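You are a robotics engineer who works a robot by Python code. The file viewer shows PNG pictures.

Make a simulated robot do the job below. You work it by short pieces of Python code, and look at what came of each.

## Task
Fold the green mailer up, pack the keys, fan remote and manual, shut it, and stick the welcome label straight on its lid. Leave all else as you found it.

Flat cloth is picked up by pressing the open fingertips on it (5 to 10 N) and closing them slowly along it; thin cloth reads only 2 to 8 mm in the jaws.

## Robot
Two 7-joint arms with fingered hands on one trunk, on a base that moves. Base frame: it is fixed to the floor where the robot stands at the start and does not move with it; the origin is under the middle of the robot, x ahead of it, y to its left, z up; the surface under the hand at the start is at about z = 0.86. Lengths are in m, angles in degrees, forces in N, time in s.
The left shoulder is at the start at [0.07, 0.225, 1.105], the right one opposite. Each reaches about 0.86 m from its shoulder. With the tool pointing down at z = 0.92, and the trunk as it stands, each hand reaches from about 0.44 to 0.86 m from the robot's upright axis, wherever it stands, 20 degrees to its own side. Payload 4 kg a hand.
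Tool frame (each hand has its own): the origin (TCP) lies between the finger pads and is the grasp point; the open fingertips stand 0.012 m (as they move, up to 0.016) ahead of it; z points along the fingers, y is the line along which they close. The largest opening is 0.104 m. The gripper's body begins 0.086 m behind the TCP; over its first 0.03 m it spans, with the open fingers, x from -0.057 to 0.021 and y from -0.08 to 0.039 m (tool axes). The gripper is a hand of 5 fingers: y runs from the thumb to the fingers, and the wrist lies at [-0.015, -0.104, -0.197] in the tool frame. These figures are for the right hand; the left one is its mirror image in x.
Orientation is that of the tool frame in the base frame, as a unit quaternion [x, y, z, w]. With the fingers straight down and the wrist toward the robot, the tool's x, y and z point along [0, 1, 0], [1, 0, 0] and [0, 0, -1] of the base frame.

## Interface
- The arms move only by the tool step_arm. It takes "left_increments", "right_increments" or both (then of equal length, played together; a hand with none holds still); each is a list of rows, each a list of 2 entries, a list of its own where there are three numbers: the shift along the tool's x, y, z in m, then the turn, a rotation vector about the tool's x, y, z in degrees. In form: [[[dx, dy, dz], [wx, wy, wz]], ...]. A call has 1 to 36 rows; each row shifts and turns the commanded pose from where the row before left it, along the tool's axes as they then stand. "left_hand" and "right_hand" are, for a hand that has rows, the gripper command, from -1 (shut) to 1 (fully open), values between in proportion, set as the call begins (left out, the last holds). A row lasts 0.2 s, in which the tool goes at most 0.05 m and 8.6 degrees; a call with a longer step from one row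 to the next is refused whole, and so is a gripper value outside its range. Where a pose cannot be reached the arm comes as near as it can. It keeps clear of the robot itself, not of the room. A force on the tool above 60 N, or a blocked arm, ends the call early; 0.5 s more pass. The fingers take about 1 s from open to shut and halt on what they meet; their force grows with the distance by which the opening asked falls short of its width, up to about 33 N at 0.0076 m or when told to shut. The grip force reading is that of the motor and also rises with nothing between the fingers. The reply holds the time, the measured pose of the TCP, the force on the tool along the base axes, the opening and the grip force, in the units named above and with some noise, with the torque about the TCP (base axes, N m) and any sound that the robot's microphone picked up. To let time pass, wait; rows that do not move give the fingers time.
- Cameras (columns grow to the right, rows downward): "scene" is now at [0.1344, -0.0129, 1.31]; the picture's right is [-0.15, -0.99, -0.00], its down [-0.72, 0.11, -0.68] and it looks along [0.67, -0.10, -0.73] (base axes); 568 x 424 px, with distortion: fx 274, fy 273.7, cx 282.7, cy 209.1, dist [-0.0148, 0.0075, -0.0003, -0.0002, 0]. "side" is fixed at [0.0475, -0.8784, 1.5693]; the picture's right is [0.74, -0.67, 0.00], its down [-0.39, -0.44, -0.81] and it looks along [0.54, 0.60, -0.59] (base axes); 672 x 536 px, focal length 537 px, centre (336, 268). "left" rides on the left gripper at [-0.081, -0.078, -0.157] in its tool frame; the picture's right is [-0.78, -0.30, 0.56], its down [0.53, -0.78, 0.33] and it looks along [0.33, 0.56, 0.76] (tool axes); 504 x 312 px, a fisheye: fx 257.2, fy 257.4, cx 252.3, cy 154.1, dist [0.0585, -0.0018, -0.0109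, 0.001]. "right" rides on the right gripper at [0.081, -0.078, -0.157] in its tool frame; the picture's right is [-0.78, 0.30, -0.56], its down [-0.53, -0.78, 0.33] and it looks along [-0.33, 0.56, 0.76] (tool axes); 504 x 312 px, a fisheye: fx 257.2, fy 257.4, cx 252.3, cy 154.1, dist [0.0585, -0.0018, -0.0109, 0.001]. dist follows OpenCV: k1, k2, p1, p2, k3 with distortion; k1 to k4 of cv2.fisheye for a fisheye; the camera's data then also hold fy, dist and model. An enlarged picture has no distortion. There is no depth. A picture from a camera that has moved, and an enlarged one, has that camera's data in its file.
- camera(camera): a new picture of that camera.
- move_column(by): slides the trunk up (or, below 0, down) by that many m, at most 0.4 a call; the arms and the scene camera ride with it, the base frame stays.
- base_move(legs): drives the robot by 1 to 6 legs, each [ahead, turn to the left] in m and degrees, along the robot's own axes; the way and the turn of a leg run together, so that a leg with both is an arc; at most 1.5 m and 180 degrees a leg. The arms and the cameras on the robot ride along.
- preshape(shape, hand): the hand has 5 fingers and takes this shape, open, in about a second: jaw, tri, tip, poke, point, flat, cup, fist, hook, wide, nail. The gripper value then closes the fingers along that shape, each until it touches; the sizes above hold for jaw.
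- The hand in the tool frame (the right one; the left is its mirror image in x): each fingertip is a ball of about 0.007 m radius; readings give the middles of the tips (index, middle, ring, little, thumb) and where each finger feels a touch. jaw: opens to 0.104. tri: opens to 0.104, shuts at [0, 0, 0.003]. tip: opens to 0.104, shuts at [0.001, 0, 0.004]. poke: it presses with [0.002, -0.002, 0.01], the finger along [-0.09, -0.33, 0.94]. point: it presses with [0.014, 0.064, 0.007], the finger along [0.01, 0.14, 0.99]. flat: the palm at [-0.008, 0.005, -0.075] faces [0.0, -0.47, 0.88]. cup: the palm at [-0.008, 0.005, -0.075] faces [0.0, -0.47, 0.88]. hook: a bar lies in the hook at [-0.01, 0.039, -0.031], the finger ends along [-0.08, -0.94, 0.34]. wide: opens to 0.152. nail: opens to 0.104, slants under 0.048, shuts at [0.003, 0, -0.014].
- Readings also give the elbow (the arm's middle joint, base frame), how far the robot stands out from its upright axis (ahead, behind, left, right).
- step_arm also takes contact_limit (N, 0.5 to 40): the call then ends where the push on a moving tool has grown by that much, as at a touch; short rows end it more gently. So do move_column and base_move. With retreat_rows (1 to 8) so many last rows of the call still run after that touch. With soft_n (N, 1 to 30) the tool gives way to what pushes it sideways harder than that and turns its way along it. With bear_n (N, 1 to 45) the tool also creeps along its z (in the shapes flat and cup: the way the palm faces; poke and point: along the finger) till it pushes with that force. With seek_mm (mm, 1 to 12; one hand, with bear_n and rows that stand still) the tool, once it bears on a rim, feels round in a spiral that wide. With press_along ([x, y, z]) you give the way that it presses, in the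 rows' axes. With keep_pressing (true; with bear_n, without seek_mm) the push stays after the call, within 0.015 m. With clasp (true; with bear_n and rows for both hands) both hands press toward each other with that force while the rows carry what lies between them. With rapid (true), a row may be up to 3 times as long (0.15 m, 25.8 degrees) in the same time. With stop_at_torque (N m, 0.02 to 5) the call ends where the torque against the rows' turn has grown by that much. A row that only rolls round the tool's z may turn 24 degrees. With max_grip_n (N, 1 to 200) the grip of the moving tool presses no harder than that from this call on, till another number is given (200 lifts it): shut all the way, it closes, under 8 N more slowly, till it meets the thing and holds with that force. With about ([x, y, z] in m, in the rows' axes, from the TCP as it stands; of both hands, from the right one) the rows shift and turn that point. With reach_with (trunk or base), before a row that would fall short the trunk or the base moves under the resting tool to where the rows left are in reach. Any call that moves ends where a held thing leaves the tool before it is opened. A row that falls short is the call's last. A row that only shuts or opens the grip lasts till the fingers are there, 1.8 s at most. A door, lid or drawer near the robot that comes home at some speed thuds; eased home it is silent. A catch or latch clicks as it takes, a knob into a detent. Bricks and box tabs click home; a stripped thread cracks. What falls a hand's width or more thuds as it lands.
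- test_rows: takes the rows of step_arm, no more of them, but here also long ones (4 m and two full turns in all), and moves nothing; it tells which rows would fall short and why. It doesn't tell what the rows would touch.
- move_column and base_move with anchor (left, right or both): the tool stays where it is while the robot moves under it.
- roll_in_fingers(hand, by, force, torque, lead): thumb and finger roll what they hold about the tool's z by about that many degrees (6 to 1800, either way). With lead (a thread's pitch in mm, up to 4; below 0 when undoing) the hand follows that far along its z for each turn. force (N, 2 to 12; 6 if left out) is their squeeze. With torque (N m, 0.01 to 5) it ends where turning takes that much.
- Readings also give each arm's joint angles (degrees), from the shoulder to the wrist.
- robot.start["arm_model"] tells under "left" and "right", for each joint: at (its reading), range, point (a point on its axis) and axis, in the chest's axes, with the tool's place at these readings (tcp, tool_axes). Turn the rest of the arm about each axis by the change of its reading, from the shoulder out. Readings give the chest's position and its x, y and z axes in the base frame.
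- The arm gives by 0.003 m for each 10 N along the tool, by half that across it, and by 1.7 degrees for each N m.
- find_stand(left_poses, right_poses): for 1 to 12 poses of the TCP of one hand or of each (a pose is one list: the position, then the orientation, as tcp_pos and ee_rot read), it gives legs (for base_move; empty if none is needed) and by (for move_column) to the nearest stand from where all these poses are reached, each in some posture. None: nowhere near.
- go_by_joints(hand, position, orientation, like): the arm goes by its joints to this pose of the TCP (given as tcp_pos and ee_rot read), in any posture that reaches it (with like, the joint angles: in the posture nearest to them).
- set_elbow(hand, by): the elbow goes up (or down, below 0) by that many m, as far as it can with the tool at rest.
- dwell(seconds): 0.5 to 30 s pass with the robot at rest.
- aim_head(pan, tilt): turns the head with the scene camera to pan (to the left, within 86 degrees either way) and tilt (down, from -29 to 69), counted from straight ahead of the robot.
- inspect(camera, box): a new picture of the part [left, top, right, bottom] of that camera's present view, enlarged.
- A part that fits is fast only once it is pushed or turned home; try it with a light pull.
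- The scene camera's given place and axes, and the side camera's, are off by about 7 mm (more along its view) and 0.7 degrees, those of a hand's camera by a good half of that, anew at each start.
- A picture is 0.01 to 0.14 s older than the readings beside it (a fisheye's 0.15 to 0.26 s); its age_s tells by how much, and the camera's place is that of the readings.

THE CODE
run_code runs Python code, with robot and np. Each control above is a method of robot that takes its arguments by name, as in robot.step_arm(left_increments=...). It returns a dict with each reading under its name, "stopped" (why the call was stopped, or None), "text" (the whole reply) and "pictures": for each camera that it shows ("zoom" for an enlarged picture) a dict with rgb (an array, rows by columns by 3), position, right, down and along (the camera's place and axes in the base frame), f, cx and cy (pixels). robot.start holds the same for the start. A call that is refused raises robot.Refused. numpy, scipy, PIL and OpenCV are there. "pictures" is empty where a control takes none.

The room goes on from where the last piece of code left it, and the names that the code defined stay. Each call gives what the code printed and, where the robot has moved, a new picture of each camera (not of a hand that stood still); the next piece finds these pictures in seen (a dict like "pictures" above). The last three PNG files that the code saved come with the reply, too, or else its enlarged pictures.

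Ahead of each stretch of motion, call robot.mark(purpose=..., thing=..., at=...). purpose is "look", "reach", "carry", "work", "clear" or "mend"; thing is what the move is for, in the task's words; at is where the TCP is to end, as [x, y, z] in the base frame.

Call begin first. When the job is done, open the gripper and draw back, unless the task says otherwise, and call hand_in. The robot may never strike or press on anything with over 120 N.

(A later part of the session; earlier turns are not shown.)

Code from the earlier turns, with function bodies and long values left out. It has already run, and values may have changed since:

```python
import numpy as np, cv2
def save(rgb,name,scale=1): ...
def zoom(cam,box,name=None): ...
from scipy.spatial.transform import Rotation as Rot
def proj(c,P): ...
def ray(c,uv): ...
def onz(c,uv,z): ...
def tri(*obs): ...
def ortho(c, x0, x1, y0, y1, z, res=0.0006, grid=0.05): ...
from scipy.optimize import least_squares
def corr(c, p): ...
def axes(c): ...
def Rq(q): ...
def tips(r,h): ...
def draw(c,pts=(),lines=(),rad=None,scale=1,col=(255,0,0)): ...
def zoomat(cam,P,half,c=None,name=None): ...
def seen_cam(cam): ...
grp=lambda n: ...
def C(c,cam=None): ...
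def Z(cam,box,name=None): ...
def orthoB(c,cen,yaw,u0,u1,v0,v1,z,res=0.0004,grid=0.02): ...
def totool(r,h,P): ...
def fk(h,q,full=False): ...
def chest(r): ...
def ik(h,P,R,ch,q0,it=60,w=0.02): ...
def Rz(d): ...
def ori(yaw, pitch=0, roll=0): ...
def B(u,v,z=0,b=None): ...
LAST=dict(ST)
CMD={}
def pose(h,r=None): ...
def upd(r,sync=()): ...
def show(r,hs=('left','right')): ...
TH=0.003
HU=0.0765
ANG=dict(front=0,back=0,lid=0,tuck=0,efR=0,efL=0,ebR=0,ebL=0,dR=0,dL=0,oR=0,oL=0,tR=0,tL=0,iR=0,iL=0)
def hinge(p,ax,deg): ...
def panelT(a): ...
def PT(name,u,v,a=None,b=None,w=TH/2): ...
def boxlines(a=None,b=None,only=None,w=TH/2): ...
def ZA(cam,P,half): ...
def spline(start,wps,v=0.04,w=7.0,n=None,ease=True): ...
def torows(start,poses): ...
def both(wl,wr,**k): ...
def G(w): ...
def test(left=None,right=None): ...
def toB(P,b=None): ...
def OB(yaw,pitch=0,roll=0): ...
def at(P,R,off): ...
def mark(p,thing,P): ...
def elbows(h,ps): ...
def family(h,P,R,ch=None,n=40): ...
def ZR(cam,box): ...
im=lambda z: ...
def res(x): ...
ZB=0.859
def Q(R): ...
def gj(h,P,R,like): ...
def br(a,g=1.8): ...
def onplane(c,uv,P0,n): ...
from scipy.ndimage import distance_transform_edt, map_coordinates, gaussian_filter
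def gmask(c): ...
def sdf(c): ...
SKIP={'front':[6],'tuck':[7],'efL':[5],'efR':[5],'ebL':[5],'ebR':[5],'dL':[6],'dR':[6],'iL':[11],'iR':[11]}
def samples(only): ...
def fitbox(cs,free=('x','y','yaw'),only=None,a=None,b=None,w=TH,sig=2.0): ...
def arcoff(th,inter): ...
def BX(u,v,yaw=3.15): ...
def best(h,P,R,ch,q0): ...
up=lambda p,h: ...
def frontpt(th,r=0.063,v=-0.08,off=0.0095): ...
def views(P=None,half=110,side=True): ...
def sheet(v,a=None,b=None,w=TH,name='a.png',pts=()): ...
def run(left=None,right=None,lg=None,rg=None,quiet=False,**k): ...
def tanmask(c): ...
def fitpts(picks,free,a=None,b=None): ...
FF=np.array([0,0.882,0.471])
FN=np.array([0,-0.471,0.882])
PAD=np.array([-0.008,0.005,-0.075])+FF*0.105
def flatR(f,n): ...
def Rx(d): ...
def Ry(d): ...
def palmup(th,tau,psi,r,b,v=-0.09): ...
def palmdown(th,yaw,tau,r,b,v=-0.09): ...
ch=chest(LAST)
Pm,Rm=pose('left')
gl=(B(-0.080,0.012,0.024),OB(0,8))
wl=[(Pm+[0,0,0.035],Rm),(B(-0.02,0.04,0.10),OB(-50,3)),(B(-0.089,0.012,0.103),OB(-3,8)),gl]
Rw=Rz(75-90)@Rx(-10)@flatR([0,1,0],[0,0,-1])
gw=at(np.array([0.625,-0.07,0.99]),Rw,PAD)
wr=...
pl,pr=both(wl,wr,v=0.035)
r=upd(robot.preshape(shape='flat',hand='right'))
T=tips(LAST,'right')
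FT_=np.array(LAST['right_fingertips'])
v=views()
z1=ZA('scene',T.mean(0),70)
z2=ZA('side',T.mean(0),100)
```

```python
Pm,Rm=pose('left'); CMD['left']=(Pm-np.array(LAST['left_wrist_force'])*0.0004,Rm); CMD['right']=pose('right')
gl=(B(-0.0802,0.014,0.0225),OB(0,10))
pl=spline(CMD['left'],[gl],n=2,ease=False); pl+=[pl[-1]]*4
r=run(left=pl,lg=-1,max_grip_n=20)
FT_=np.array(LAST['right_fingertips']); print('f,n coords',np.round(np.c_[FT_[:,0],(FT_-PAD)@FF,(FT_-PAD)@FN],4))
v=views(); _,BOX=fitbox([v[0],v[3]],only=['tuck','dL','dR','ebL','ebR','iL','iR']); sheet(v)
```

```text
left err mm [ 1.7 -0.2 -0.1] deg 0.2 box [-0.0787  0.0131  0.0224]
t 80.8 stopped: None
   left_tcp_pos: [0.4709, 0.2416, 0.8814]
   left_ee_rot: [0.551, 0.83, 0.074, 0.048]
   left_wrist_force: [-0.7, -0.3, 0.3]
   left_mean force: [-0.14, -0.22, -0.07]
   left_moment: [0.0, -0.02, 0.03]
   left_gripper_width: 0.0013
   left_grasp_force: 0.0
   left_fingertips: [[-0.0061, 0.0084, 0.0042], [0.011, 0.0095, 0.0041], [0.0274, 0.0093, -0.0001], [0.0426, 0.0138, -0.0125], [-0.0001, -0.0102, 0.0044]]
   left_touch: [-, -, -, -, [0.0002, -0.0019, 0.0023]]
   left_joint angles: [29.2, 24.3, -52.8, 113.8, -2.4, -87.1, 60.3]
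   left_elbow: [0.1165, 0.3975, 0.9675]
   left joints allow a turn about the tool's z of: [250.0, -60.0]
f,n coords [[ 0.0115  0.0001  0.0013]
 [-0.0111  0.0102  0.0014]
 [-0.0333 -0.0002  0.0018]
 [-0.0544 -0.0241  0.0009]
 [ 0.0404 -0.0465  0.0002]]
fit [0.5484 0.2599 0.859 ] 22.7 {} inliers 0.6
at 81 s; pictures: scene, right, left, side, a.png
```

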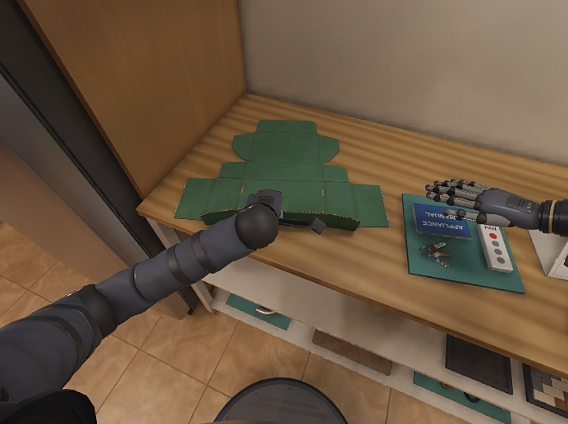

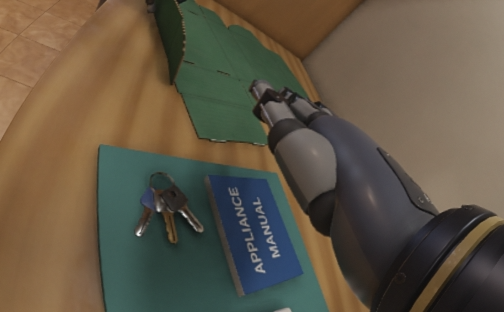

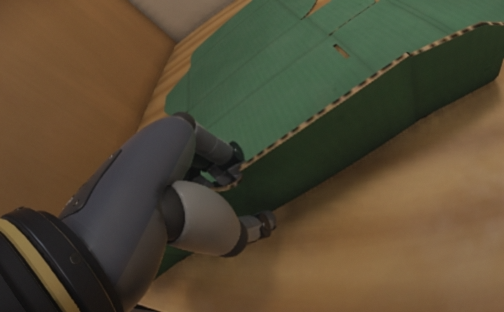

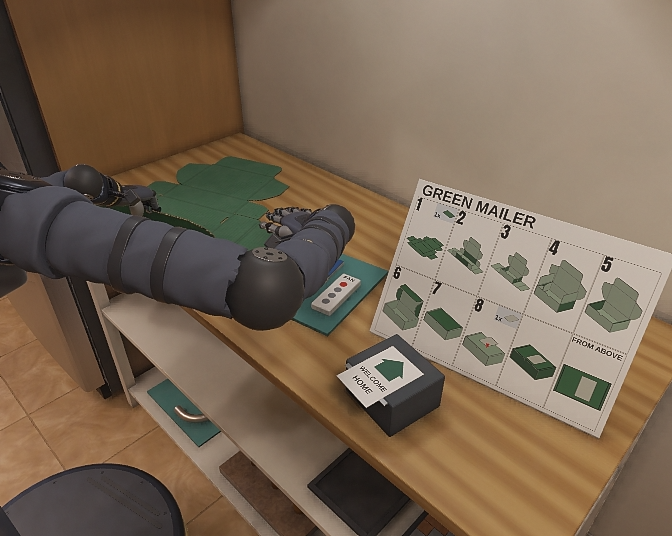

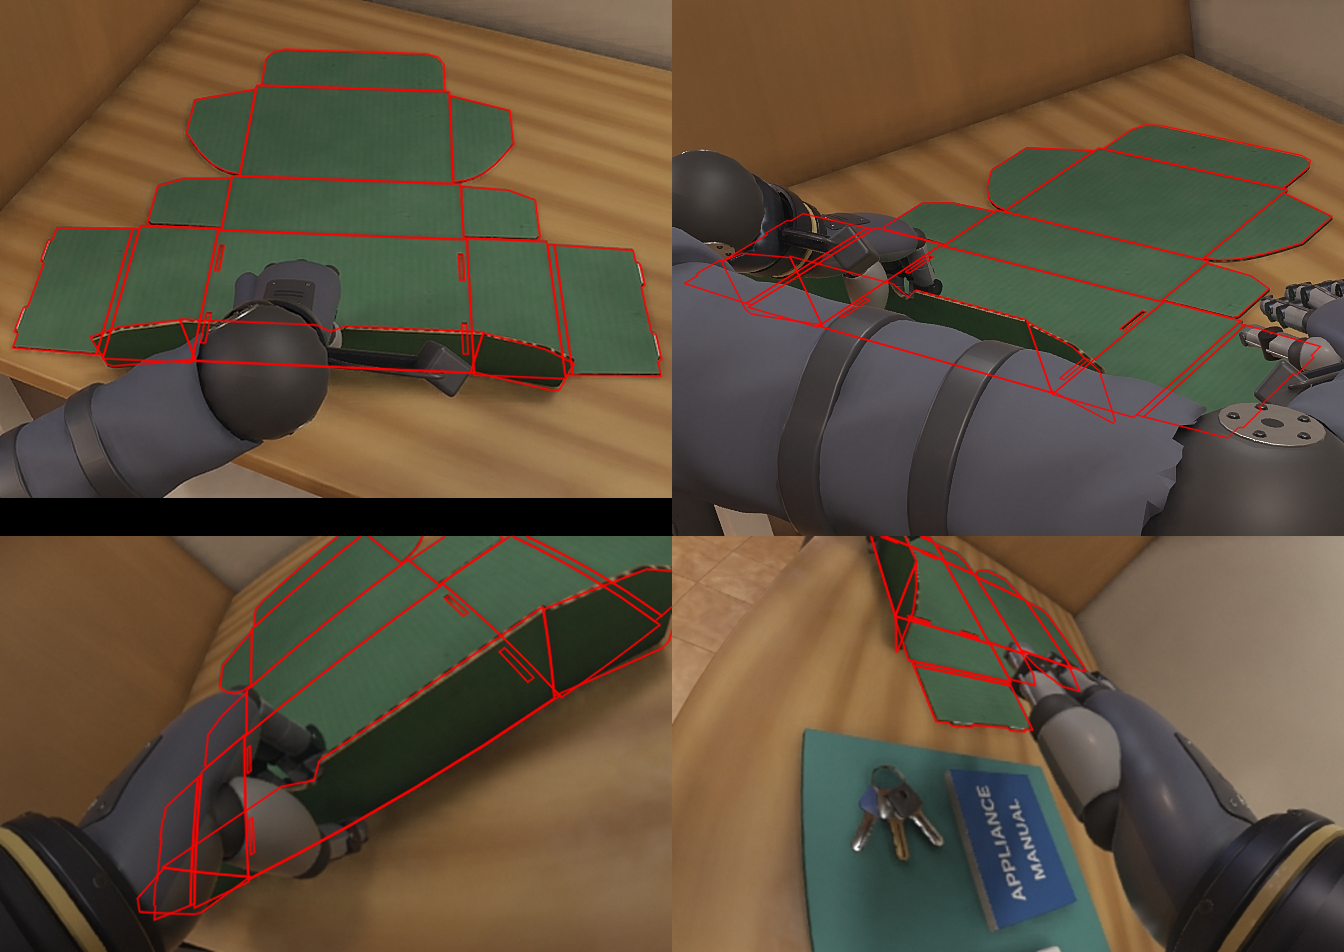

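```python
r=upd(robot.dwell(seconds=0.6)); show(r,('left',))
```

```text
t 81.4 stopped: None
   left_tcp_pos: [0.471, 0.2415, 0.8812]
   left_ee_rot: [0.552, 0.829, 0.074, 0.047]
   left_wrist_force: [0.2, -0.3, 0.1]
   left_mean force: [-0.1, 0.35, 0.41]
   left_moment: [0.1, 0.03, -0.12]
   left_gripper_width: 0.0001
   left_grasp_force: 20.2
   left_fingertips: [[-0.006, 0.0046, 0.0037], [0.0114, 0.006, 0.0026], [0.0274, 0.0041, 0.0012], [0.0421, 0.0039, -0.0112], [-0.0006, -0.0073, 0.0031]]
   left_touch: [[-0.0069, 0.0022, 0.0052], [0.0107, 0.0013, 0.0029], [0.0272, 0.0011, 0.0012], [0.0412, -0.0012, -0.0111], [-0.0002, -0.0023, 0.0015]]
   left_joint angles: [29.2, 24.3, -52.8, 113.8, -2.4, -87.1, 60.2]
   left_elbow: [0.1165, 0.3975, 0.9675]
at 81 s; pictures: scene, side
```

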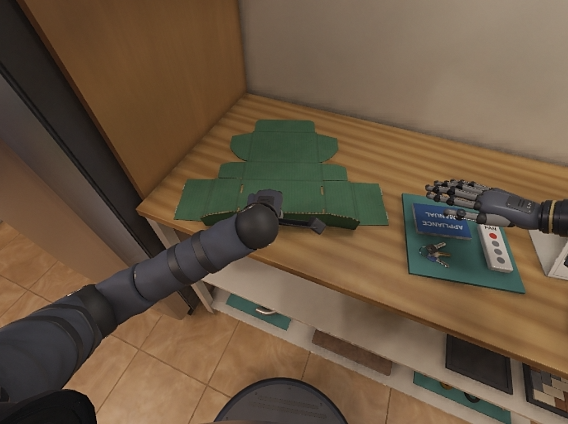

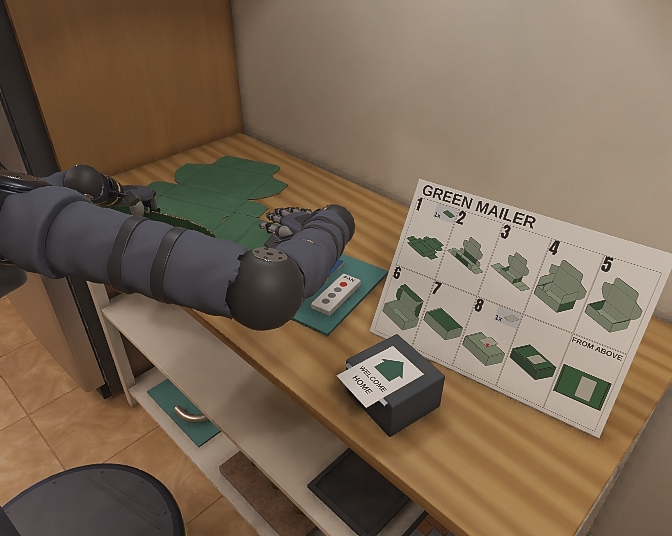

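```python
v=views(); _,BOX=fitbox([v[0],v[3]],only=['tuck','dL','dR','ebL','ebR','iL','iR'])
P,R=CMD['left']; GRIP=(toB(P),Rz(BOX['yaw']).T@R); print(GRIP[0])
BT=dict(c=np.array([0.477,0.235,ZB]),yaw=-5.0)
def grip(b,h=0): return (B(*GRIP[0],b=b)+[0,0,h],Rz(b['yaw'])@GRIP[1])
pl=spline(CMD['left'],[up(CMD['left'],0.015),grip(BT,0.10)],v=0.014,w=3.0); print(len(pl)); test(left=pl)
mark('carry','green mailer',pl[-1][0])
r=run(left=pl); BOX=BT
v=views(B(0.1,0,0.04),125); sheet(v)
```

```text
fit [0.5499 0.2611 0.859 ] 23.96 {} inliers 0.62
[-0.08153481  0.01511387  0.0225    ]
14
every row is in reach
left fingertips at the last pose, as now bent (base frame): [[0.406, 0.25, 0.979], [0.407, 0.268, 0.98], [0.408, 0.284, 0.982], [0.406, 0.3, 0.995], [0.394, 0.258, 0.978]]
left err mm [ 3.3 -0.1  0.4] deg 0.3 box [-0.1382  0.057   0.1229]
t 84.7 stopped: None
   left_tcp_pos: [0.4004, 0.2571, 0.9819]
   left_ee_rot: [0.742, 0.665, 0.056, 0.063]
   left_wrist_force: [-0.1, -0.4, 0.3]
   left_moment: [0.03, 0.01, -0.01]
   left_gripper_width: 0.0001
   left_grasp_force: 20.2
   left_fingertips: [[-0.0042, 0.0085, 0.005], [0.0109, 0.005, 0.0029], [0.0275, 0.0016, -0.0011], [0.042, 0.001, -0.0122], [-0.0012, -0.0047, 0.0028]]
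   left_touch: [[-0.0049, 0.0041, 0.0039], [0.0107, -0.0001, 0.0027], [0.0261, -0.0035, -0.0022], -, [-0.0002, -0.0009, 0.0025]]
   left_joint angles: [32.2, 44.7, -41.6, 135.2, 31.7, -79.3, 38.9]
   left_elbow: [0.0708, 0.4919, 1.0336]
   left joints allow a turn about the tool's z of: [230.0, -40.0]
at 85 s; pictures: scene, left, side, a.png
```

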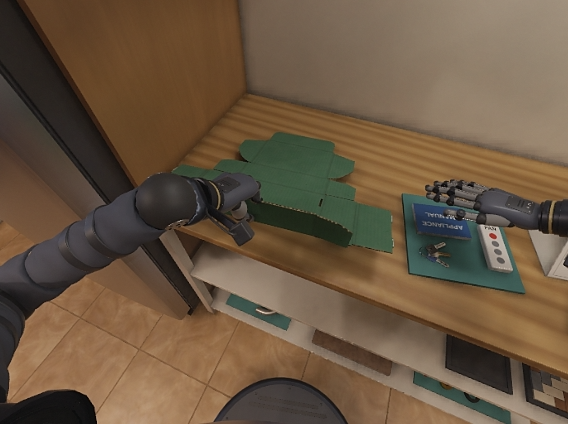

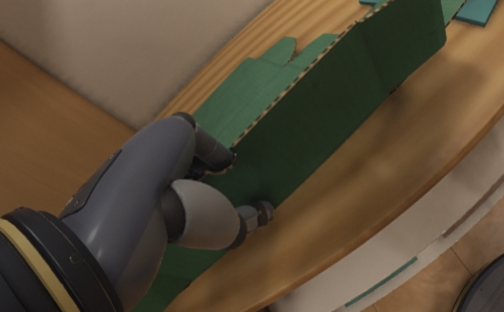

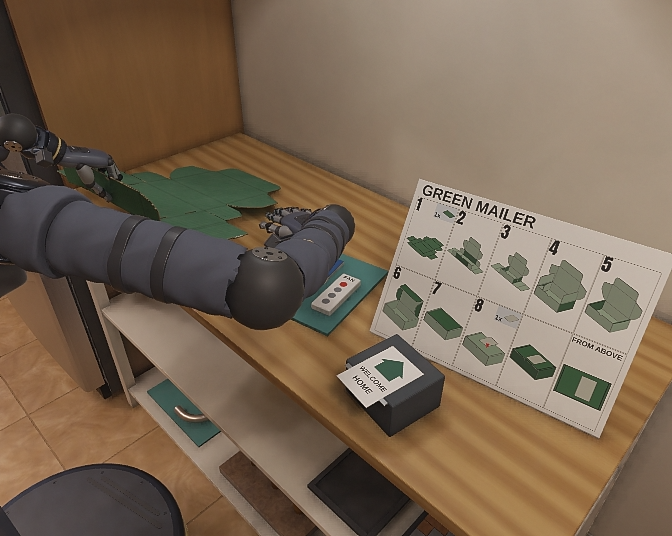

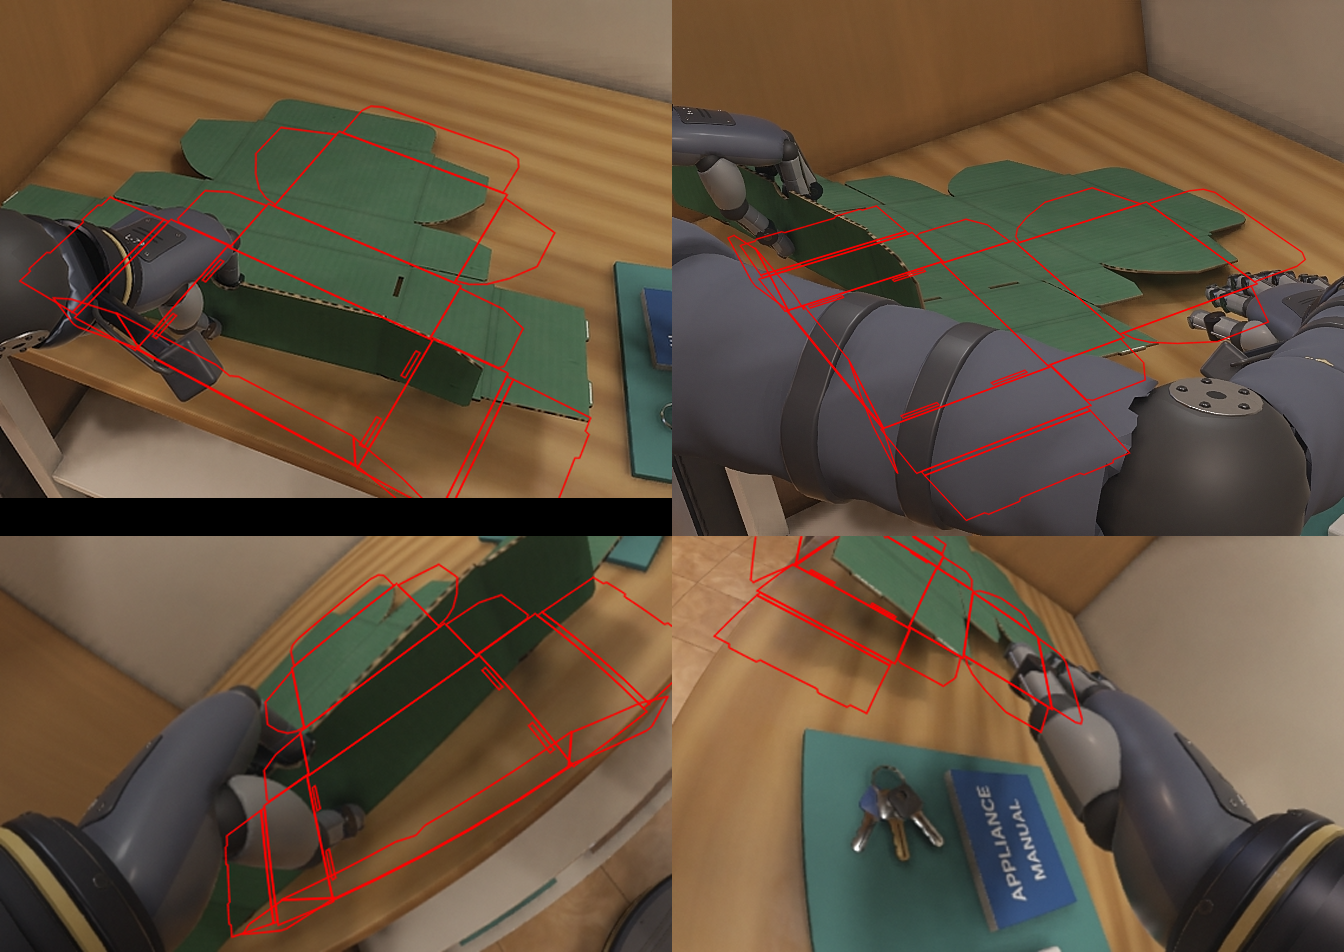

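```python
def RB(b): return Rz(b['yaw'])@Ry(b.get('pitch',0))@Rx(b.get('roll',0))
def B(u,v,z=0,b=None):
    b=b or BOX; return b['c']+RB(b)@np.array([u,v,z])
def toB(P,b=None):
    b=b or BOX; return (np.array(P)-b['c'])@RB(b)
def _st(a,b,free,p,sc=1):
    aa=dict(a); bb=dict(b); bb['c']=b['c'].copy()
    for k,v in zip(free,p):
        if k in('x','y','z'): bb['c']['xyz'.index(k)]+=v/1000
        elif k in('yaw','pitch','roll'): bb[k]=bb.get(k,0)+v/sc
        else: aa[k]+=v
    return aa,bb
def _rep(aa,bb,free): return {k:round(float(aa[k]),1) for k in free if k in aa},np.round(bb['c'],4),{k:round(float(bb[k]),2) for k in bb if k!='c'}
def fitpts(picks,free,a=None,b=None,extra=None):
    a=dict(a or ANG); b=dict(b or BOX)
    def f(p):
        aa,bb=_st(a,b,free,p); o=[proj(c,PT(n,u,v,aa,bb))[0]-uv for c,n,u,v,uv in picks]
        if extra: o.append(np.atleast_1d(extra(aa,bb)))
        return np.concatenate(o)
    s=least_squares(f,np.zeros(len(free)),jac=lambda q:np.stack([(f(q+0.05*e)-f(q-0.05*e))/0.1 for e in np.eye(len(q))],1)); aa,bb=_st(a,b,free,s.x)
    print(*_rep(aa,bb,free),'res',np.round(s.fun,1)); return aa,bb
def fitbox(cs,free=('x','y','yaw'),only=None,a=None,b=None,w=TH,sig=2.0):
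    a=dict(a or ANG); b=dict(b or BOX); S=samples(only or list(SKIP)); D=[sdf(c) for c in cs]
    nm=[s[0] for s in S]; X=np.array([[s[1][0],s[1][1],w,1] for s in S])
    def f(p):
        aa,bb=_st(a,b,free,p,3); T=panelT(aa); Pw=np.einsum('nij,nj->ni',np.array([T[n] for n in nm]),X)[:,:3]@RB(bb).T+bb['c']
        out=[]
        for c,d in zip(cs,D):
            uv=proj(c,Pw); out.append(map_coordinates(d,[uv[:,1],uv[:,0]],order=1,cval=50))
        return np.concatenate(out)
    p=np.zeros(len(free))
    for s in(sig*4,sig*2,sig): p=least_squares(f,p,loss='cauchy',f_scale=s,jac=lambda q:np.stack([(f(q+0.2*e)-f(q-0.2*e))/0.4 for e in np.eye(len(q))],1)).x
    aa,bb=_st(a,b,free,p,3); print('fit',*_rep(aa,bb,free),'inliers',round(float((abs(f(p))<sig).mean()),2)); return aa,bb
k=568/672; s0,s3=v[0],v[3]
picks=[(s0,'dL',.273,.173,np.array([196,121])*k),(s0,'dR',.273,-.173,np.array([488,163])*k),(s0,'iR',.071,-.2735,np.array([584,308])*k),(s0,'iR',-.071,-.2735,np.array([588,420])*k),(s0,'ebL',.134,.188,np.array([134,172])*k),
 (s0,'base',.041,-.112,np.array([398,286])*k),(s0,'front',-.151,-.1155,np.array([384,316])*k),(s0,'lid',.303,.108,np.array([266,120])*k),(s0,'ebR',.134,-.188,np.array([489,248])*k),
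 (s3,'dL',.273,.173,(1005-672,161)),(s3,'dR',.273,-.173,(1238-672,263)),(s3,'base',.041,-.112,(1003-672,285)),(s3,'ebR',.134,-.188,(1142-672,293)),(s3,'ebL',.134,.188,(878-672,177))]
a,bb=fitpts(picks,('x','y','z','yaw','pitch','roll','back','lid','front'),b=dict(c=np.array([.48,.25,.93]),yaw=9,pitch=12,roll=0))
a,bb=fitbox([s0,s3,v[2]],free=('x','y','z','yaw','pitch','roll','back','lid','tuck','oR','oL'),only=['tuck','dL','dR','ebL','ebR','iL','iR'],a=a,b=bb)
sheet(v,a,bb)
for n,u,v_ in[('ebR',.134,-.188),('back',.153,-.1155),('dR',.187,-.154),('dR',.217,-.173),('dR',.273,-.173),('tuck',.373,0),('iR',.071,-.2735),('front',-HU,0)]: print(n,u,v_,np.round(PT(n,u,v_,a,bb,w=0)-[0,0,ZB],4))
```

```text
{'back': 2.1, 'lid': 0.9, 'front': 74.2} [0.4748 0.2539 0.9414] {'yaw': 9.28, 'pitch': 14.81, 'roll': -0.16} res [ 0.4 -0.5 -0.1 10.7 -0.2 -0.4  1.3  0.4 -0.7  1.9 -0.5  0.5  0.4  0.1
 -8.3 -0.6  2.   0.3 -0.4 -0.5 -1.4 -6.3 -0.1 -0.1  0.1 -0.8  7.7 -0.6]
fit {'back': 3.1, 'lid': 1.9, 'tuck': -1.0, 'oR': -0.3, 'oL': -1.7} [0.4772 0.2559 0.9426] {'yaw': 8.75, 'pitch': 16.85, 'roll': -0.11} inliers 0.61
ebR 0.134 -0.188 [0.6336 0.0898 0.0481]
back 0.153 -0.1155 [0.6407 0.1642 0.0435]
dR 0.187 -0.154 [0.6796 0.1313 0.0366]
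dR 0.217 -0.173 [0.7115 0.117  0.0305]
dR 0.273 -0.173 [0.7656 0.1253 0.019 ]
tuck 0.373 0 [ 0.8357  0.3111 -0.003 ]
iR 0.071 -0.2735 [ 0.5859 -0.0041  0.0628]
front -0.0765 0 [0.4038 0.2446 0.1072]
at 85 s; pictures: a.png
```

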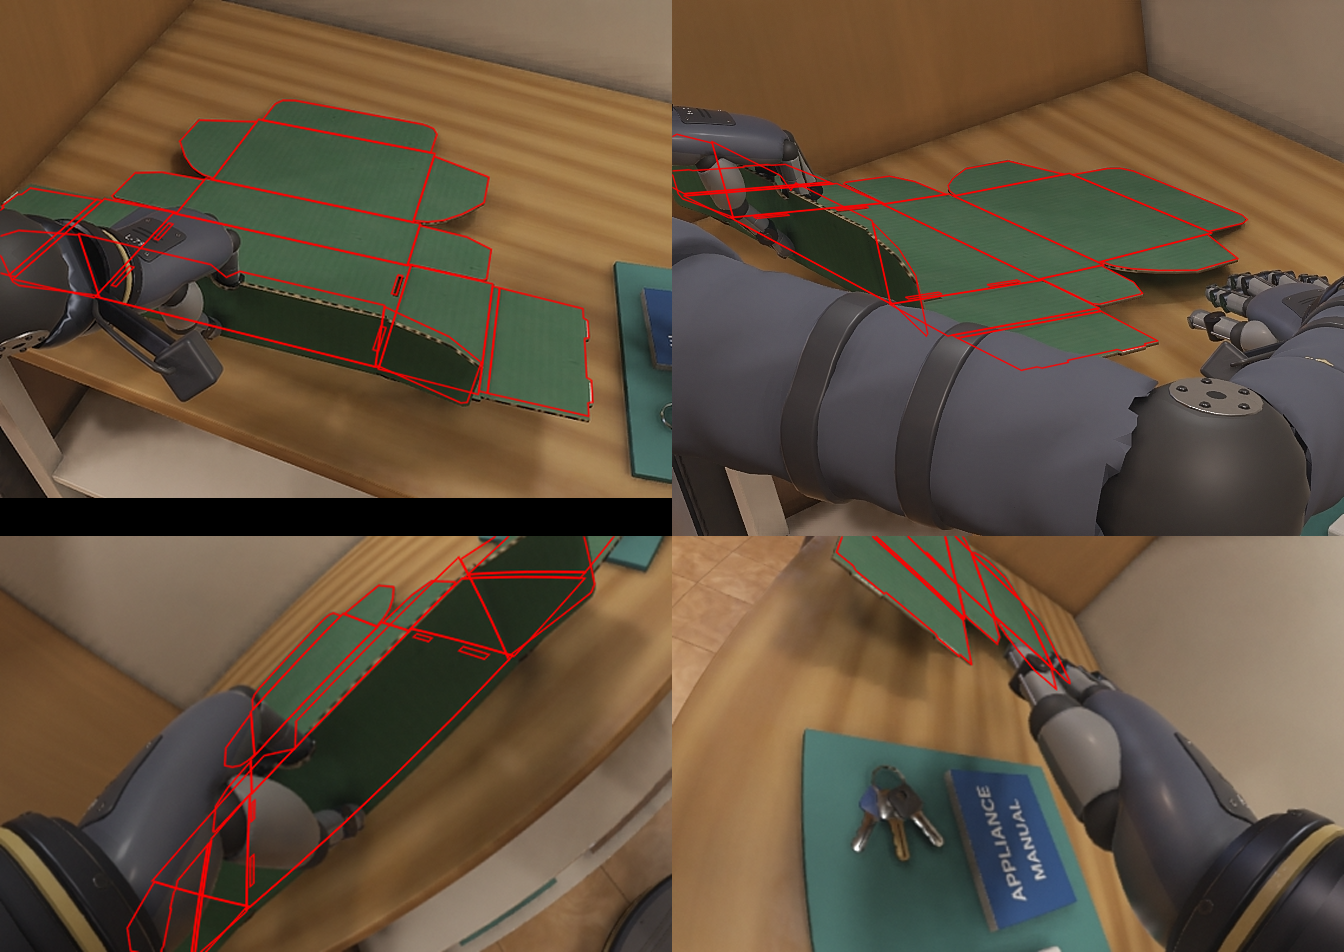

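```python
IDF=np.array(LAST['right_fingertips'][0]); THF=np.array(LAST['right_fingertips'][4]); print(IDF,THF)
def RF(yaw,tau,rho=0,b=None): return Rz((b or BOX)['yaw']+yaw-90)@Rx(-tau)@Ry(rho)@flatR([0,1,0],[0,0,-1])
P,R=CMD['left']; gl=(P+[0.004,0,0.022],Rz(-12)@R)
BOX=dict(c=np.r_[(gl[0]-Rz(-4)@np.array([-0.0815,0.015,0]))[:2],ZB],yaw=-4.0); print(BOX)
g0=at(B(0.168,-0.21,0.016),RF(92,7),IDF)
CMD['right']=pose('right')
pl,pr=both([gl],[at(B(0.165,-0.25,0.06),RF(88,9),IDF),g0],v=0.02,w=3); print(len(pl)); test(pl,pr)
for q,e,el in elbows('right',pr)[-1:]: print(np.round(q),e,np.round(el,2))
mark('reach','green mailer',g0[0])
r=run(left=pl,right=pr)
bb=dict(c=BOX['c']+[-0.005,0,0.1],yaw=-4,pitch=20,roll=0)
v=views(B(0.1,0,0.04),125)
a,bb=fitbox([v[0],v[3]],free=('x','y','z','yaw','pitch','roll'),only=['tuck','dL','dR','ebL','ebR','iL','iR'],a=a,b=bb,sig=4)
a,bb=fitbox([v[0],v[3],v[2]],free=('x','y','z','yaw','pitch','roll','back','lid','tuck','oR','oL'),only=['tuck','dL','dR','ebL','ebR','iL','iR'],a=a,b=bb)
sheet(v,a,bb)
for n,u,v_ in[('ebR',.134,-.188),('back',.153,-.1155),('dR',.187,-.154),('dR',.217,-.173),('dR',.273,-.173),('tuck',.373,0),('iR',.071,-.2735),('front',-HU,0)]: print(n,u,v_,np.round(toB(PT(n,u,v_,a,bb,w=0)),4))
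print(np.round(toB(tips(LAST,'right')),4))
```

```text
[ 0.0115  0.0971 -0.0243] [ 0.0404  0.0565 -0.0473]
{'c': array([0.48465512, 0.23645139, 0.859     ]), 'yaw': -4.0}
10
every row is in reach
left fingertips at the last pose, as now bent (base frame): [[0.411, 0.252, 1.0], [0.412, 0.267, 1.002], [0.413, 0.284, 1.005], [0.416, 0.298, 1.016], [0.399, 0.259, 1.0]]
right fingertips at the last pose, as now bent (base frame): [[0.635, 0.014, 0.875], [0.659, 0.023, 0.872], [0.68, 0.012, 0.874], [0.702, -0.012, 0.878], [0.606, -0.031, 0.881]]
[ 42.  41. -48.  55. 119. -62. -90.] 3.8459253727671276e-16 [ 0.37 -0.33  1.05]
left err mm [-1.   1.   1.2] deg 0.4 box [-0.0826  0.0159  0.1461]
right err mm [-2.  -1.3  0.6] deg 0.1 box [ 0.1804 -0.2928 -0.041 ]
t 87.1 stopped: None
   left_tcp_pos: [0.4034, 0.2581, 1.0051]
   left_ee_rot: [0.807, 0.584, 0.052, 0.071]
   left_wrist_force: [-0.4, 0.7, -1.2]
   left_moment: [0.01, 0.0, 0.03]
   left_gripper_width: 0.0001
   left_grasp_force: 20.4
   left_fingertips: [[-0.0069, 0.006, 0.0051], [0.0108, 0.0049, 0.0037], [0.0279, 0.0024, -0.0014], [0.042, 0.001, -0.0122], [0.0021, -0.0067, 0.0026]]
   left_touch: [[-0.006, 0.0029, 0.0036], [0.0106, 0.0001, 0.0038], [0.0266, -0.0017, -0.0012], [0.0411, -0.0048, -0.0117], [0.0028, -0.0023, 0.003]]
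   left_joint angles: [36.1, 48.4, -39.2, 132.6, 46.6, -72.4, 26.5]
   left_elbow: [0.0691, 0.5079, 1.0559]
   right_tcp_pos: [0.6442, -0.0682, 0.818]
   right_ee_rot: [0.018, 0.983, 0.183, 0.004]
   right_wrist_force: [-0.7, -0.1, 0.0]
   right_moment: [-0.01, 0.05, -0.01]
   right_gripper_width: 0.0
   right_grasp_force: 0.0
   right_fingertips: [[0.0115, 0.0971, -0.0243], [-0.0111, 0.1059, -0.0195], [-0.0333, 0.0966, -0.024], [-0.0544, 0.0759, -0.0361], [0.0404, 0.0565, -0.0473]]
   right_touch: [-, -, -, -, [0.0247, 0.0044, -0.0636]]
   right_joint angles: [51.8, 45.6, -71.1, 55.3, 139.3, -55.0, -96.5]
   right_elbow: [0.3896, -0.3464, 1.0874]
   left joints allow a turn about the tool's z of: [220.0, -60.0]
   right joints allow a turn about the tool's z of: [50.0, -40.0]
fit {} [0.4767 0.2357 0.9613] {'yaw': -9.46, 'pitch': 19.75, 'roll': 0.74} inliers 0.77
fit {'back': 8.7, 'lid': 1.0, 'tuck': -0.6, 'oR': 15.6, 'oL': -1.4} [0.4783 0.2349 0.9662] {'yaw': -9.27, 'pitch': 24.47, 'roll': 0.75} inliers 0.55
ebR 0.134 -0.188 [ 0.1001 -0.2007  0.0576]
back 0.153 -0.1155 [ 0.1254 -0.1302  0.0533]
dR 0.187 -0.154 [ 0.1544 -0.1716  0.0441]
dR 0.217 -0.173 [ 0.1814 -0.1933  0.0363]
dR 0.273 -0.173 [ 0.2353 -0.1984  0.022 ]
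tuck 0.373 0 [ 0.3482 -0.0353 -0.0021]
iR 0.071 -0.2735 [ 0.0492 -0.2769  0.1125]
front -0.0765 0 [-0.0764  0.0045  0.1404]
[[ 0.1661 -0.2114  0.0166]
 [ 0.1884 -0.2007  0.0153]
 [ 0.2109 -0.2102  0.0162]
 [ 0.2328 -0.2332  0.0201]
 [ 0.1388 -0.2584  0.0234]]
at 87 s; pictures: scene, right, left, side, a.png
```

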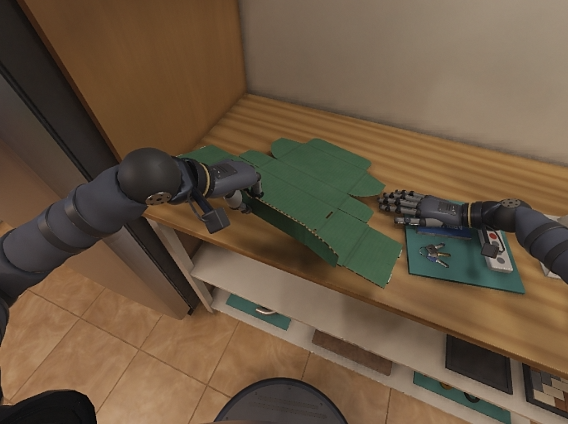

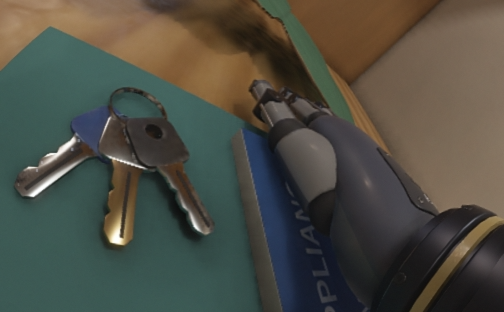

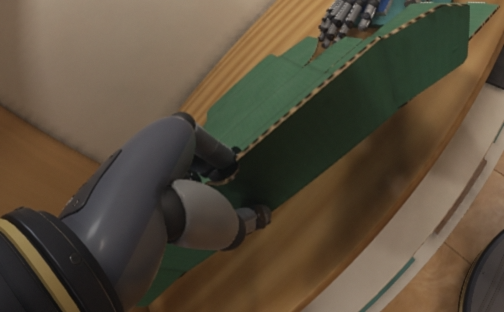

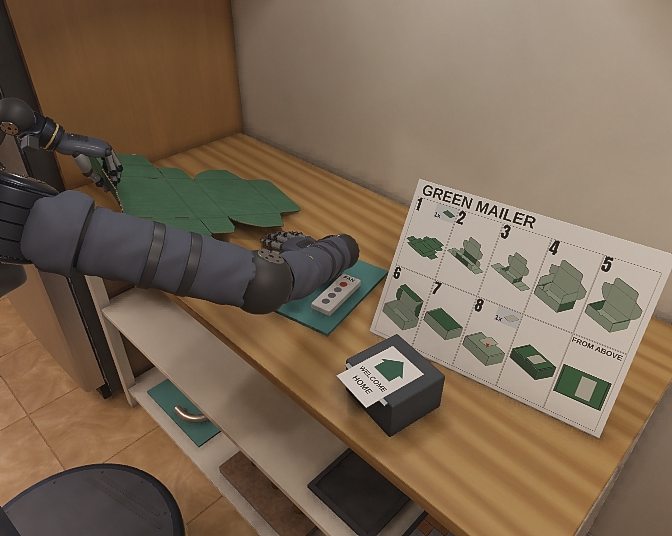

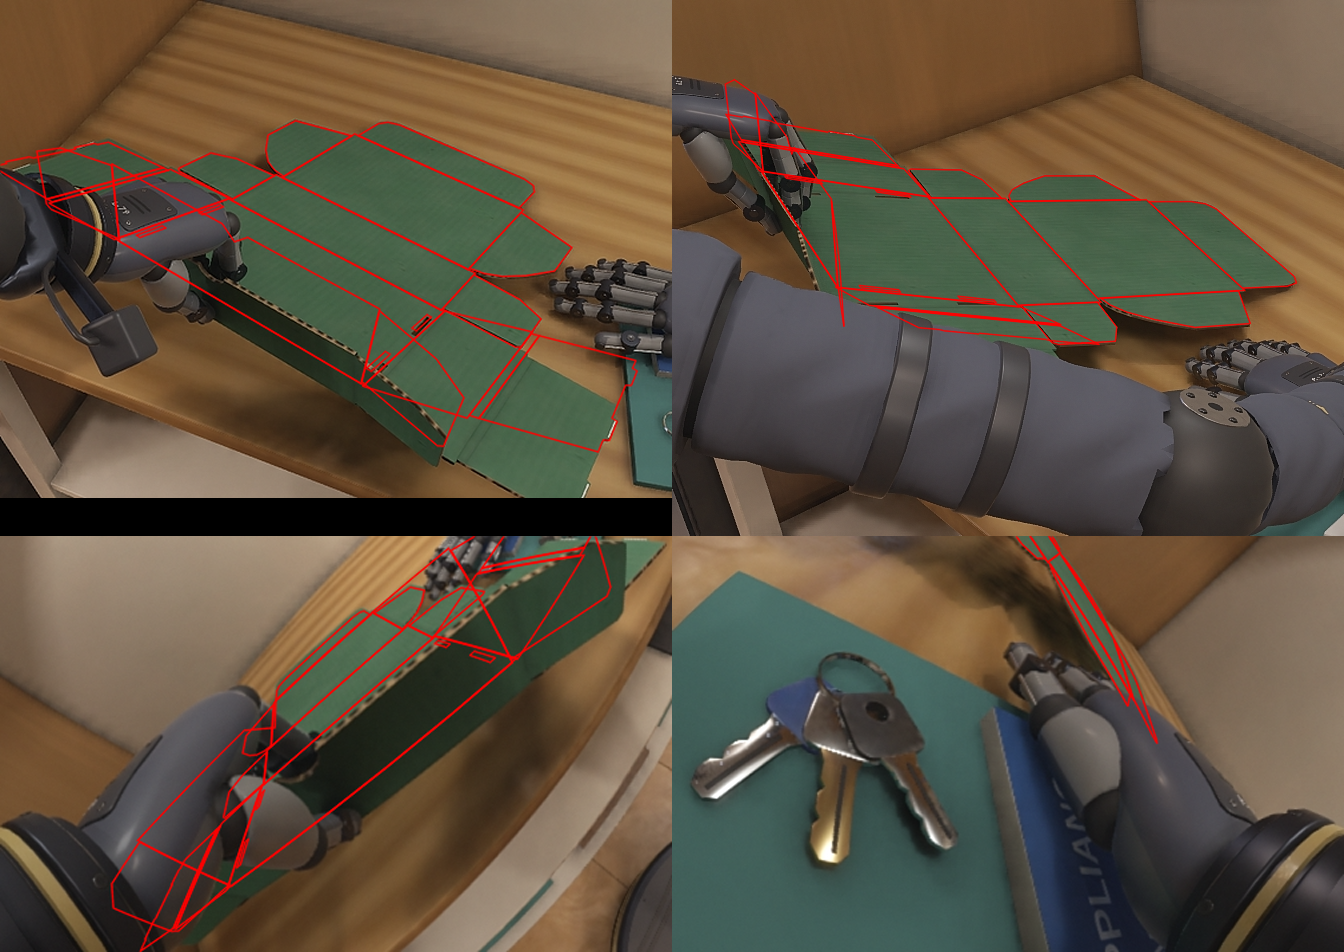

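```python
Pl=pose('left')[0]
BOX=dict(c=np.r_[(Pl-Rz(-9.3)@np.array([-0.0815,0.015,0]))[:2],ZB],yaw=-9.3); print(BOX)
print('touch',np.round(pose('right')[0]+pose('right')[1]@np.array([0.0247,0.0044,-0.0636]),4)); print(np.round(toB(tips(LAST,'right')),4))
t=toB(tips(LAST,'right')[0])
print(np.round(RF(92,11,4)[:,0],3))
w=[at(B(t[0]-0.004,t[1],0.019),RF(96,11,4),IDF),at(B(0.152,-0.165,0.017),RF(94,11,4),IDF),at(B(0.148,-0.10,0.0165),RF(94,10,4),IDF)]
for p,R in w: print(np.round(toB(p+np.array(LAST['right_fingertips'])@R.T)[:,2],4), round((p+R@np.array([0.0247,0.0044,-0.0636]))[2]-ZB,4))
pr=spline(CMD['right'],w,v=0.016,w=3); print(len(pr)); test(right=pr)
```

```text
{'c': array([0.48140468, 0.23012645, 0.859     ]), 'yaw': -9.3}
touch [ 0.6187 -0.0861  0.8789]
[[ 0.1871 -0.1883  0.0166]
 [ 0.2083 -0.1757  0.0153]
 [ 0.2316 -0.1831  0.0162]
 [ 0.2555 -0.2039  0.0201]
 [ 0.1642 -0.2378  0.0234]]
[-0.988  0.14   0.068]
[0.019  0.0155 0.0155 0.0195 0.031 ] 0.0302
[0.017  0.0135 0.0135 0.0175 0.029 ] 0.0282
[0.0165 0.0131 0.013  0.0166 0.0277] 0.026
11
every row is in reach
right fingertips at the last pose, as now bent (base frame): [[0.609, 0.106, 0.875], [0.633, 0.114, 0.87], [0.654, 0.102, 0.871], [0.673, 0.076, 0.874], [0.577, 0.064, 0.885]]
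at 87 s; pictures: scene, side
```

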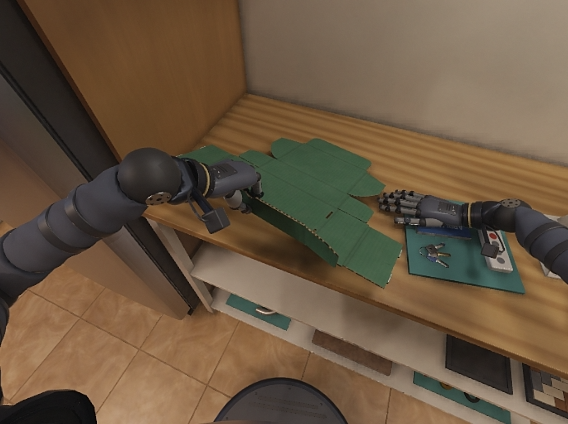

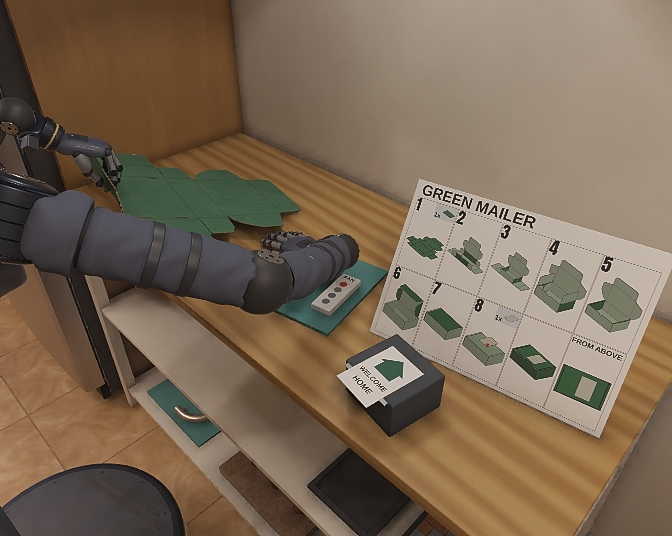

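```python
mark('reach','green mailer',pr[-1][0])
r=run(right=pr); print(LAST['left_wrist_force'])
v=views(B(0.1,0,0.04),125); a['oR']=0
a,bb=fitbox([v[0],v[3]],free=('x','y','z','yaw','pitch','roll','back','lid','dR'),only=['tuck','dL','dR','ebL','ebR','iL'],a=a,b=bb)
sheet(v,a,bb,pts=tips(LAST,'right'))
```

```text
right err mm [-1.1 -1.3 -1.6] deg 0.3 box [ 0.1598 -0.1856 -0.039 ]
t 89.7 stopped: None
   right_tcp_pos: [0.6091, 0.0211, 0.82]
   right_ee_rot: [0.056, 0.986, 0.157, -0.027]
   right_wrist_force: [0.2, 0.6, -0.9]
   right_moment: [0.0, 0.02, 0.01]
   right_gripper_width: 0.0
   right_grasp_force: 0.0
   right_fingertips: [[0.0115, 0.0971, -0.0243], [-0.0111, 0.1059, -0.0195], [-0.0333, 0.0966, -0.024], [-0.055, 0.0752, -0.0354], [0.0404, 0.0565, -0.0473]]
   right_touch: [-, -, -, [-0.0528, 0.05, -0.0703], -]
   right_joint angles: [56.3, 43.2, -80.6, 69.2, 132.1, -38.9, -76.2]
   right_elbow: [0.4045, -0.3295, 1.0959]
   right joints allow a turn about the tool's z of: [30.0, -70.0]
[0.6, -0.2, 0.1]
fit {'back': 3.1, 'lid': 2.5, 'dR': 0.9} [0.4781 0.236  0.9622] {'yaw': -6.23, 'pitch': 20.48, 'roll': 0.04} inliers 0.8
at 90 s; pictures: scene, right, side, a.png
```

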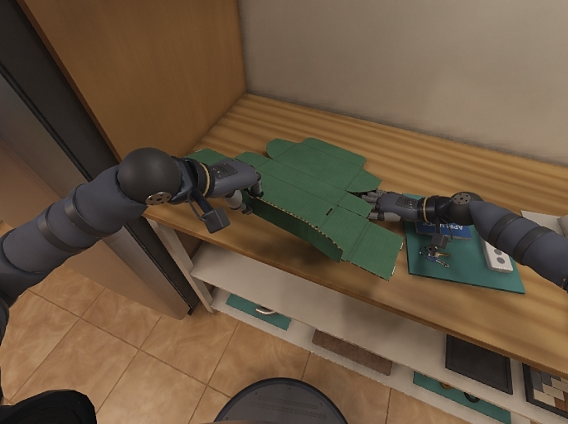

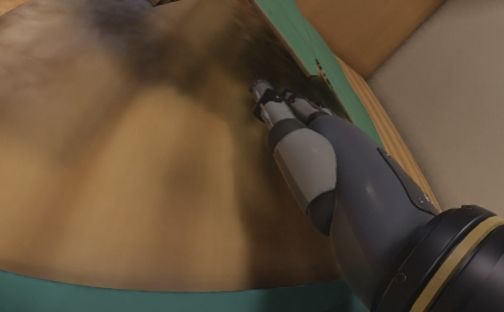

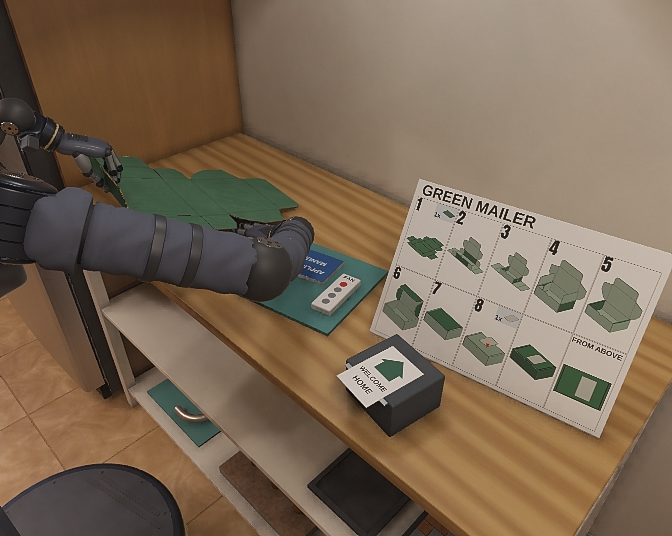

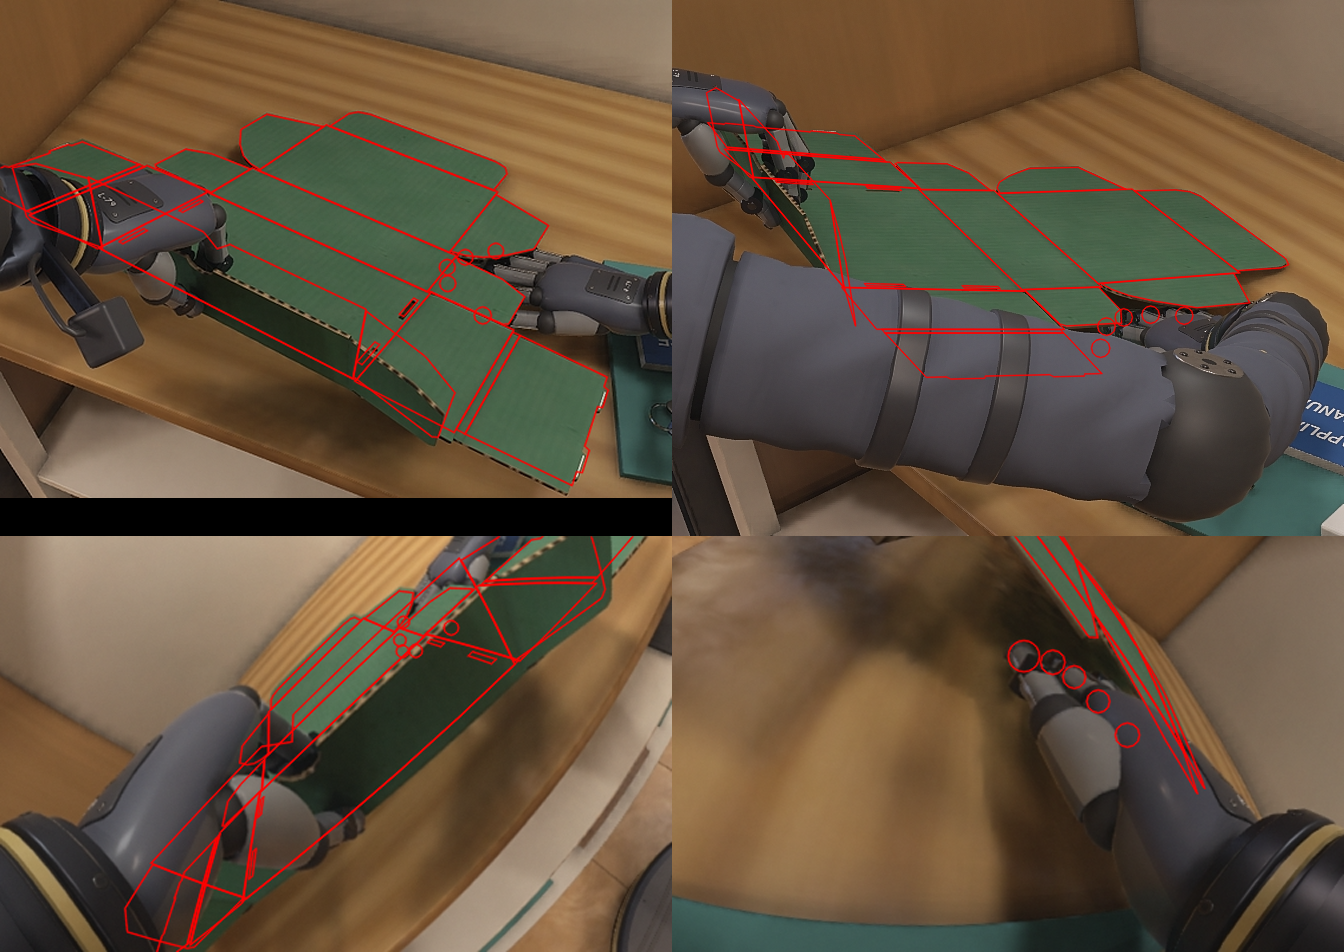

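```python
Pl=pose('left')[0]
BOX=dict(c=np.r_[(Pl-Rz(-6.5)@np.array([-0.0815,0.015,0]))[:2],ZB],yaw=-6.5); print(BOX)
gl=(np.r_[Pl[:2],ZB+0.0235],Rz(-6.5)@GRIP[1])
g=at(B(0.176,-0.093,0.021),RF(104,9,0),IDF)
pl,pr=both([gl],[g],v=0.018,w=3); test(pl,pr)
mark('work','green mailer',gl[0])
r=run(left=pl,right=pr)
v=views(B(0.1,0,0.04),125); a=dict(ANG); a['back']=8
bb=dict(c=BOX['c']+[0,0,.007],yaw=-6.5,pitch=-5,roll=0)
a,bb=fitbox([v[0],v[3]],free=('x','y','z','yaw','pitch','roll','back','lid','dR'),only=['tuck','dL','dR','ebL','ebR','iL','iR'],a=a,b=bb,sig=3)
sheet(v,a,bb,pts=tips(LAST,'right'))
```

```text
{'c': array([0.48307806, 0.23417036, 0.859     ]), 'yaw': -6.5}
every row is in reach
left fingertips at the last pose, as now bent (base frame): [[0.411, 0.252, 0.879], [0.411, 0.269, 0.88], [0.409, 0.287, 0.884], [0.409, 0.301, 0.896], [0.398, 0.259, 0.878]]
right fingertips at the last pose, as now bent (base frame): [[0.645, 0.12, 0.879], [0.666, 0.133, 0.877], [0.69, 0.126, 0.878], [0.715, 0.105, 0.883], [0.623, 0.072, 0.887]]
left err mm [ 1.8  0.9 -0.8] deg 0.6 box [-0.0798  0.0161  0.0227]
right err mm [-2.2 -1.3 -1. ] deg 0.3 box [ 0.2054 -0.173  -0.0347]
t 91.9 stopped: None
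   left_tcp_pos: [0.4056, 0.2592, 0.8817]
   left_ee_rot: [0.752, 0.653, 0.062, 0.067]
   left_wrist_force: [1.0, 0.3, 2.2]
   left_moment: [0.08, -0.04, -0.06]
   left_gripper_width: 0.0001
   left_grasp_force: 19.4
   left_fingertips: [[-0.0075, 0.006, 0.005], [0.0108, 0.0049, 0.0037], [0.0267, 0.0013, -0.0021], [0.0416, 0.0024, -0.0123], [-0.0014, -0.0076, 0.0023]]
   left_touch: [[-0.0082, 0.0016, 0.0054], [0.0103, -0.0006, 0.0038], [0.0261, -0.0046, -0.0008], -, [0.0001, -0.002, 0.0025]]
   left_joint angles: [19.5, 44.4, -45.0, 125.9, 20.0, -61.8, 35.1]
   left_elbow: [0.0239, 0.4771, 1.0061]
   right_tcp_pos: [0.6676, 0.039, 0.8243]
   right_ee_rot: [-0.065, 0.984, 0.163, -0.011]
   right_wrist_force: [0.2, -0.4, -0.8]
   right_moment: [-0.06, -0.03, -0.01]
   right_gripper_width: 0.0
   right_grasp_force: 0.0
   right_fingertips: [[0.0115, 0.0971, -0.0243], [-0.0111, 0.1059, -0.0195], [-0.0333, 0.0966, -0.024], [-0.055, 0.0752, -0.0354], [0.0404, 0.0565, -0.0473]]
   right_touch: [-, -, -, -, [0.0406, 0.0527, -0.0573]]
   right_joint angles: [61.5, 23.8, -74.1, 31.0, 133.8, -65.5, -98.6]
   right_elbow: [0.4332, -0.2207, 1.0895]
   left joints allow a turn about the tool's z of: [230.0, -90.0]
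   right joints allow a turn about the tool's z of: [50.0, 0.0]
fit {'back': 6.3, 'lid': -2.9, 'dR': 3.1} [0.4855 0.2482 0.8706] {'yaw': 1.55, 'pitch': -5.02, 'roll': -0.23} inliers 0.74
at 92 s; pictures: scene, right, left, side, a.png
```

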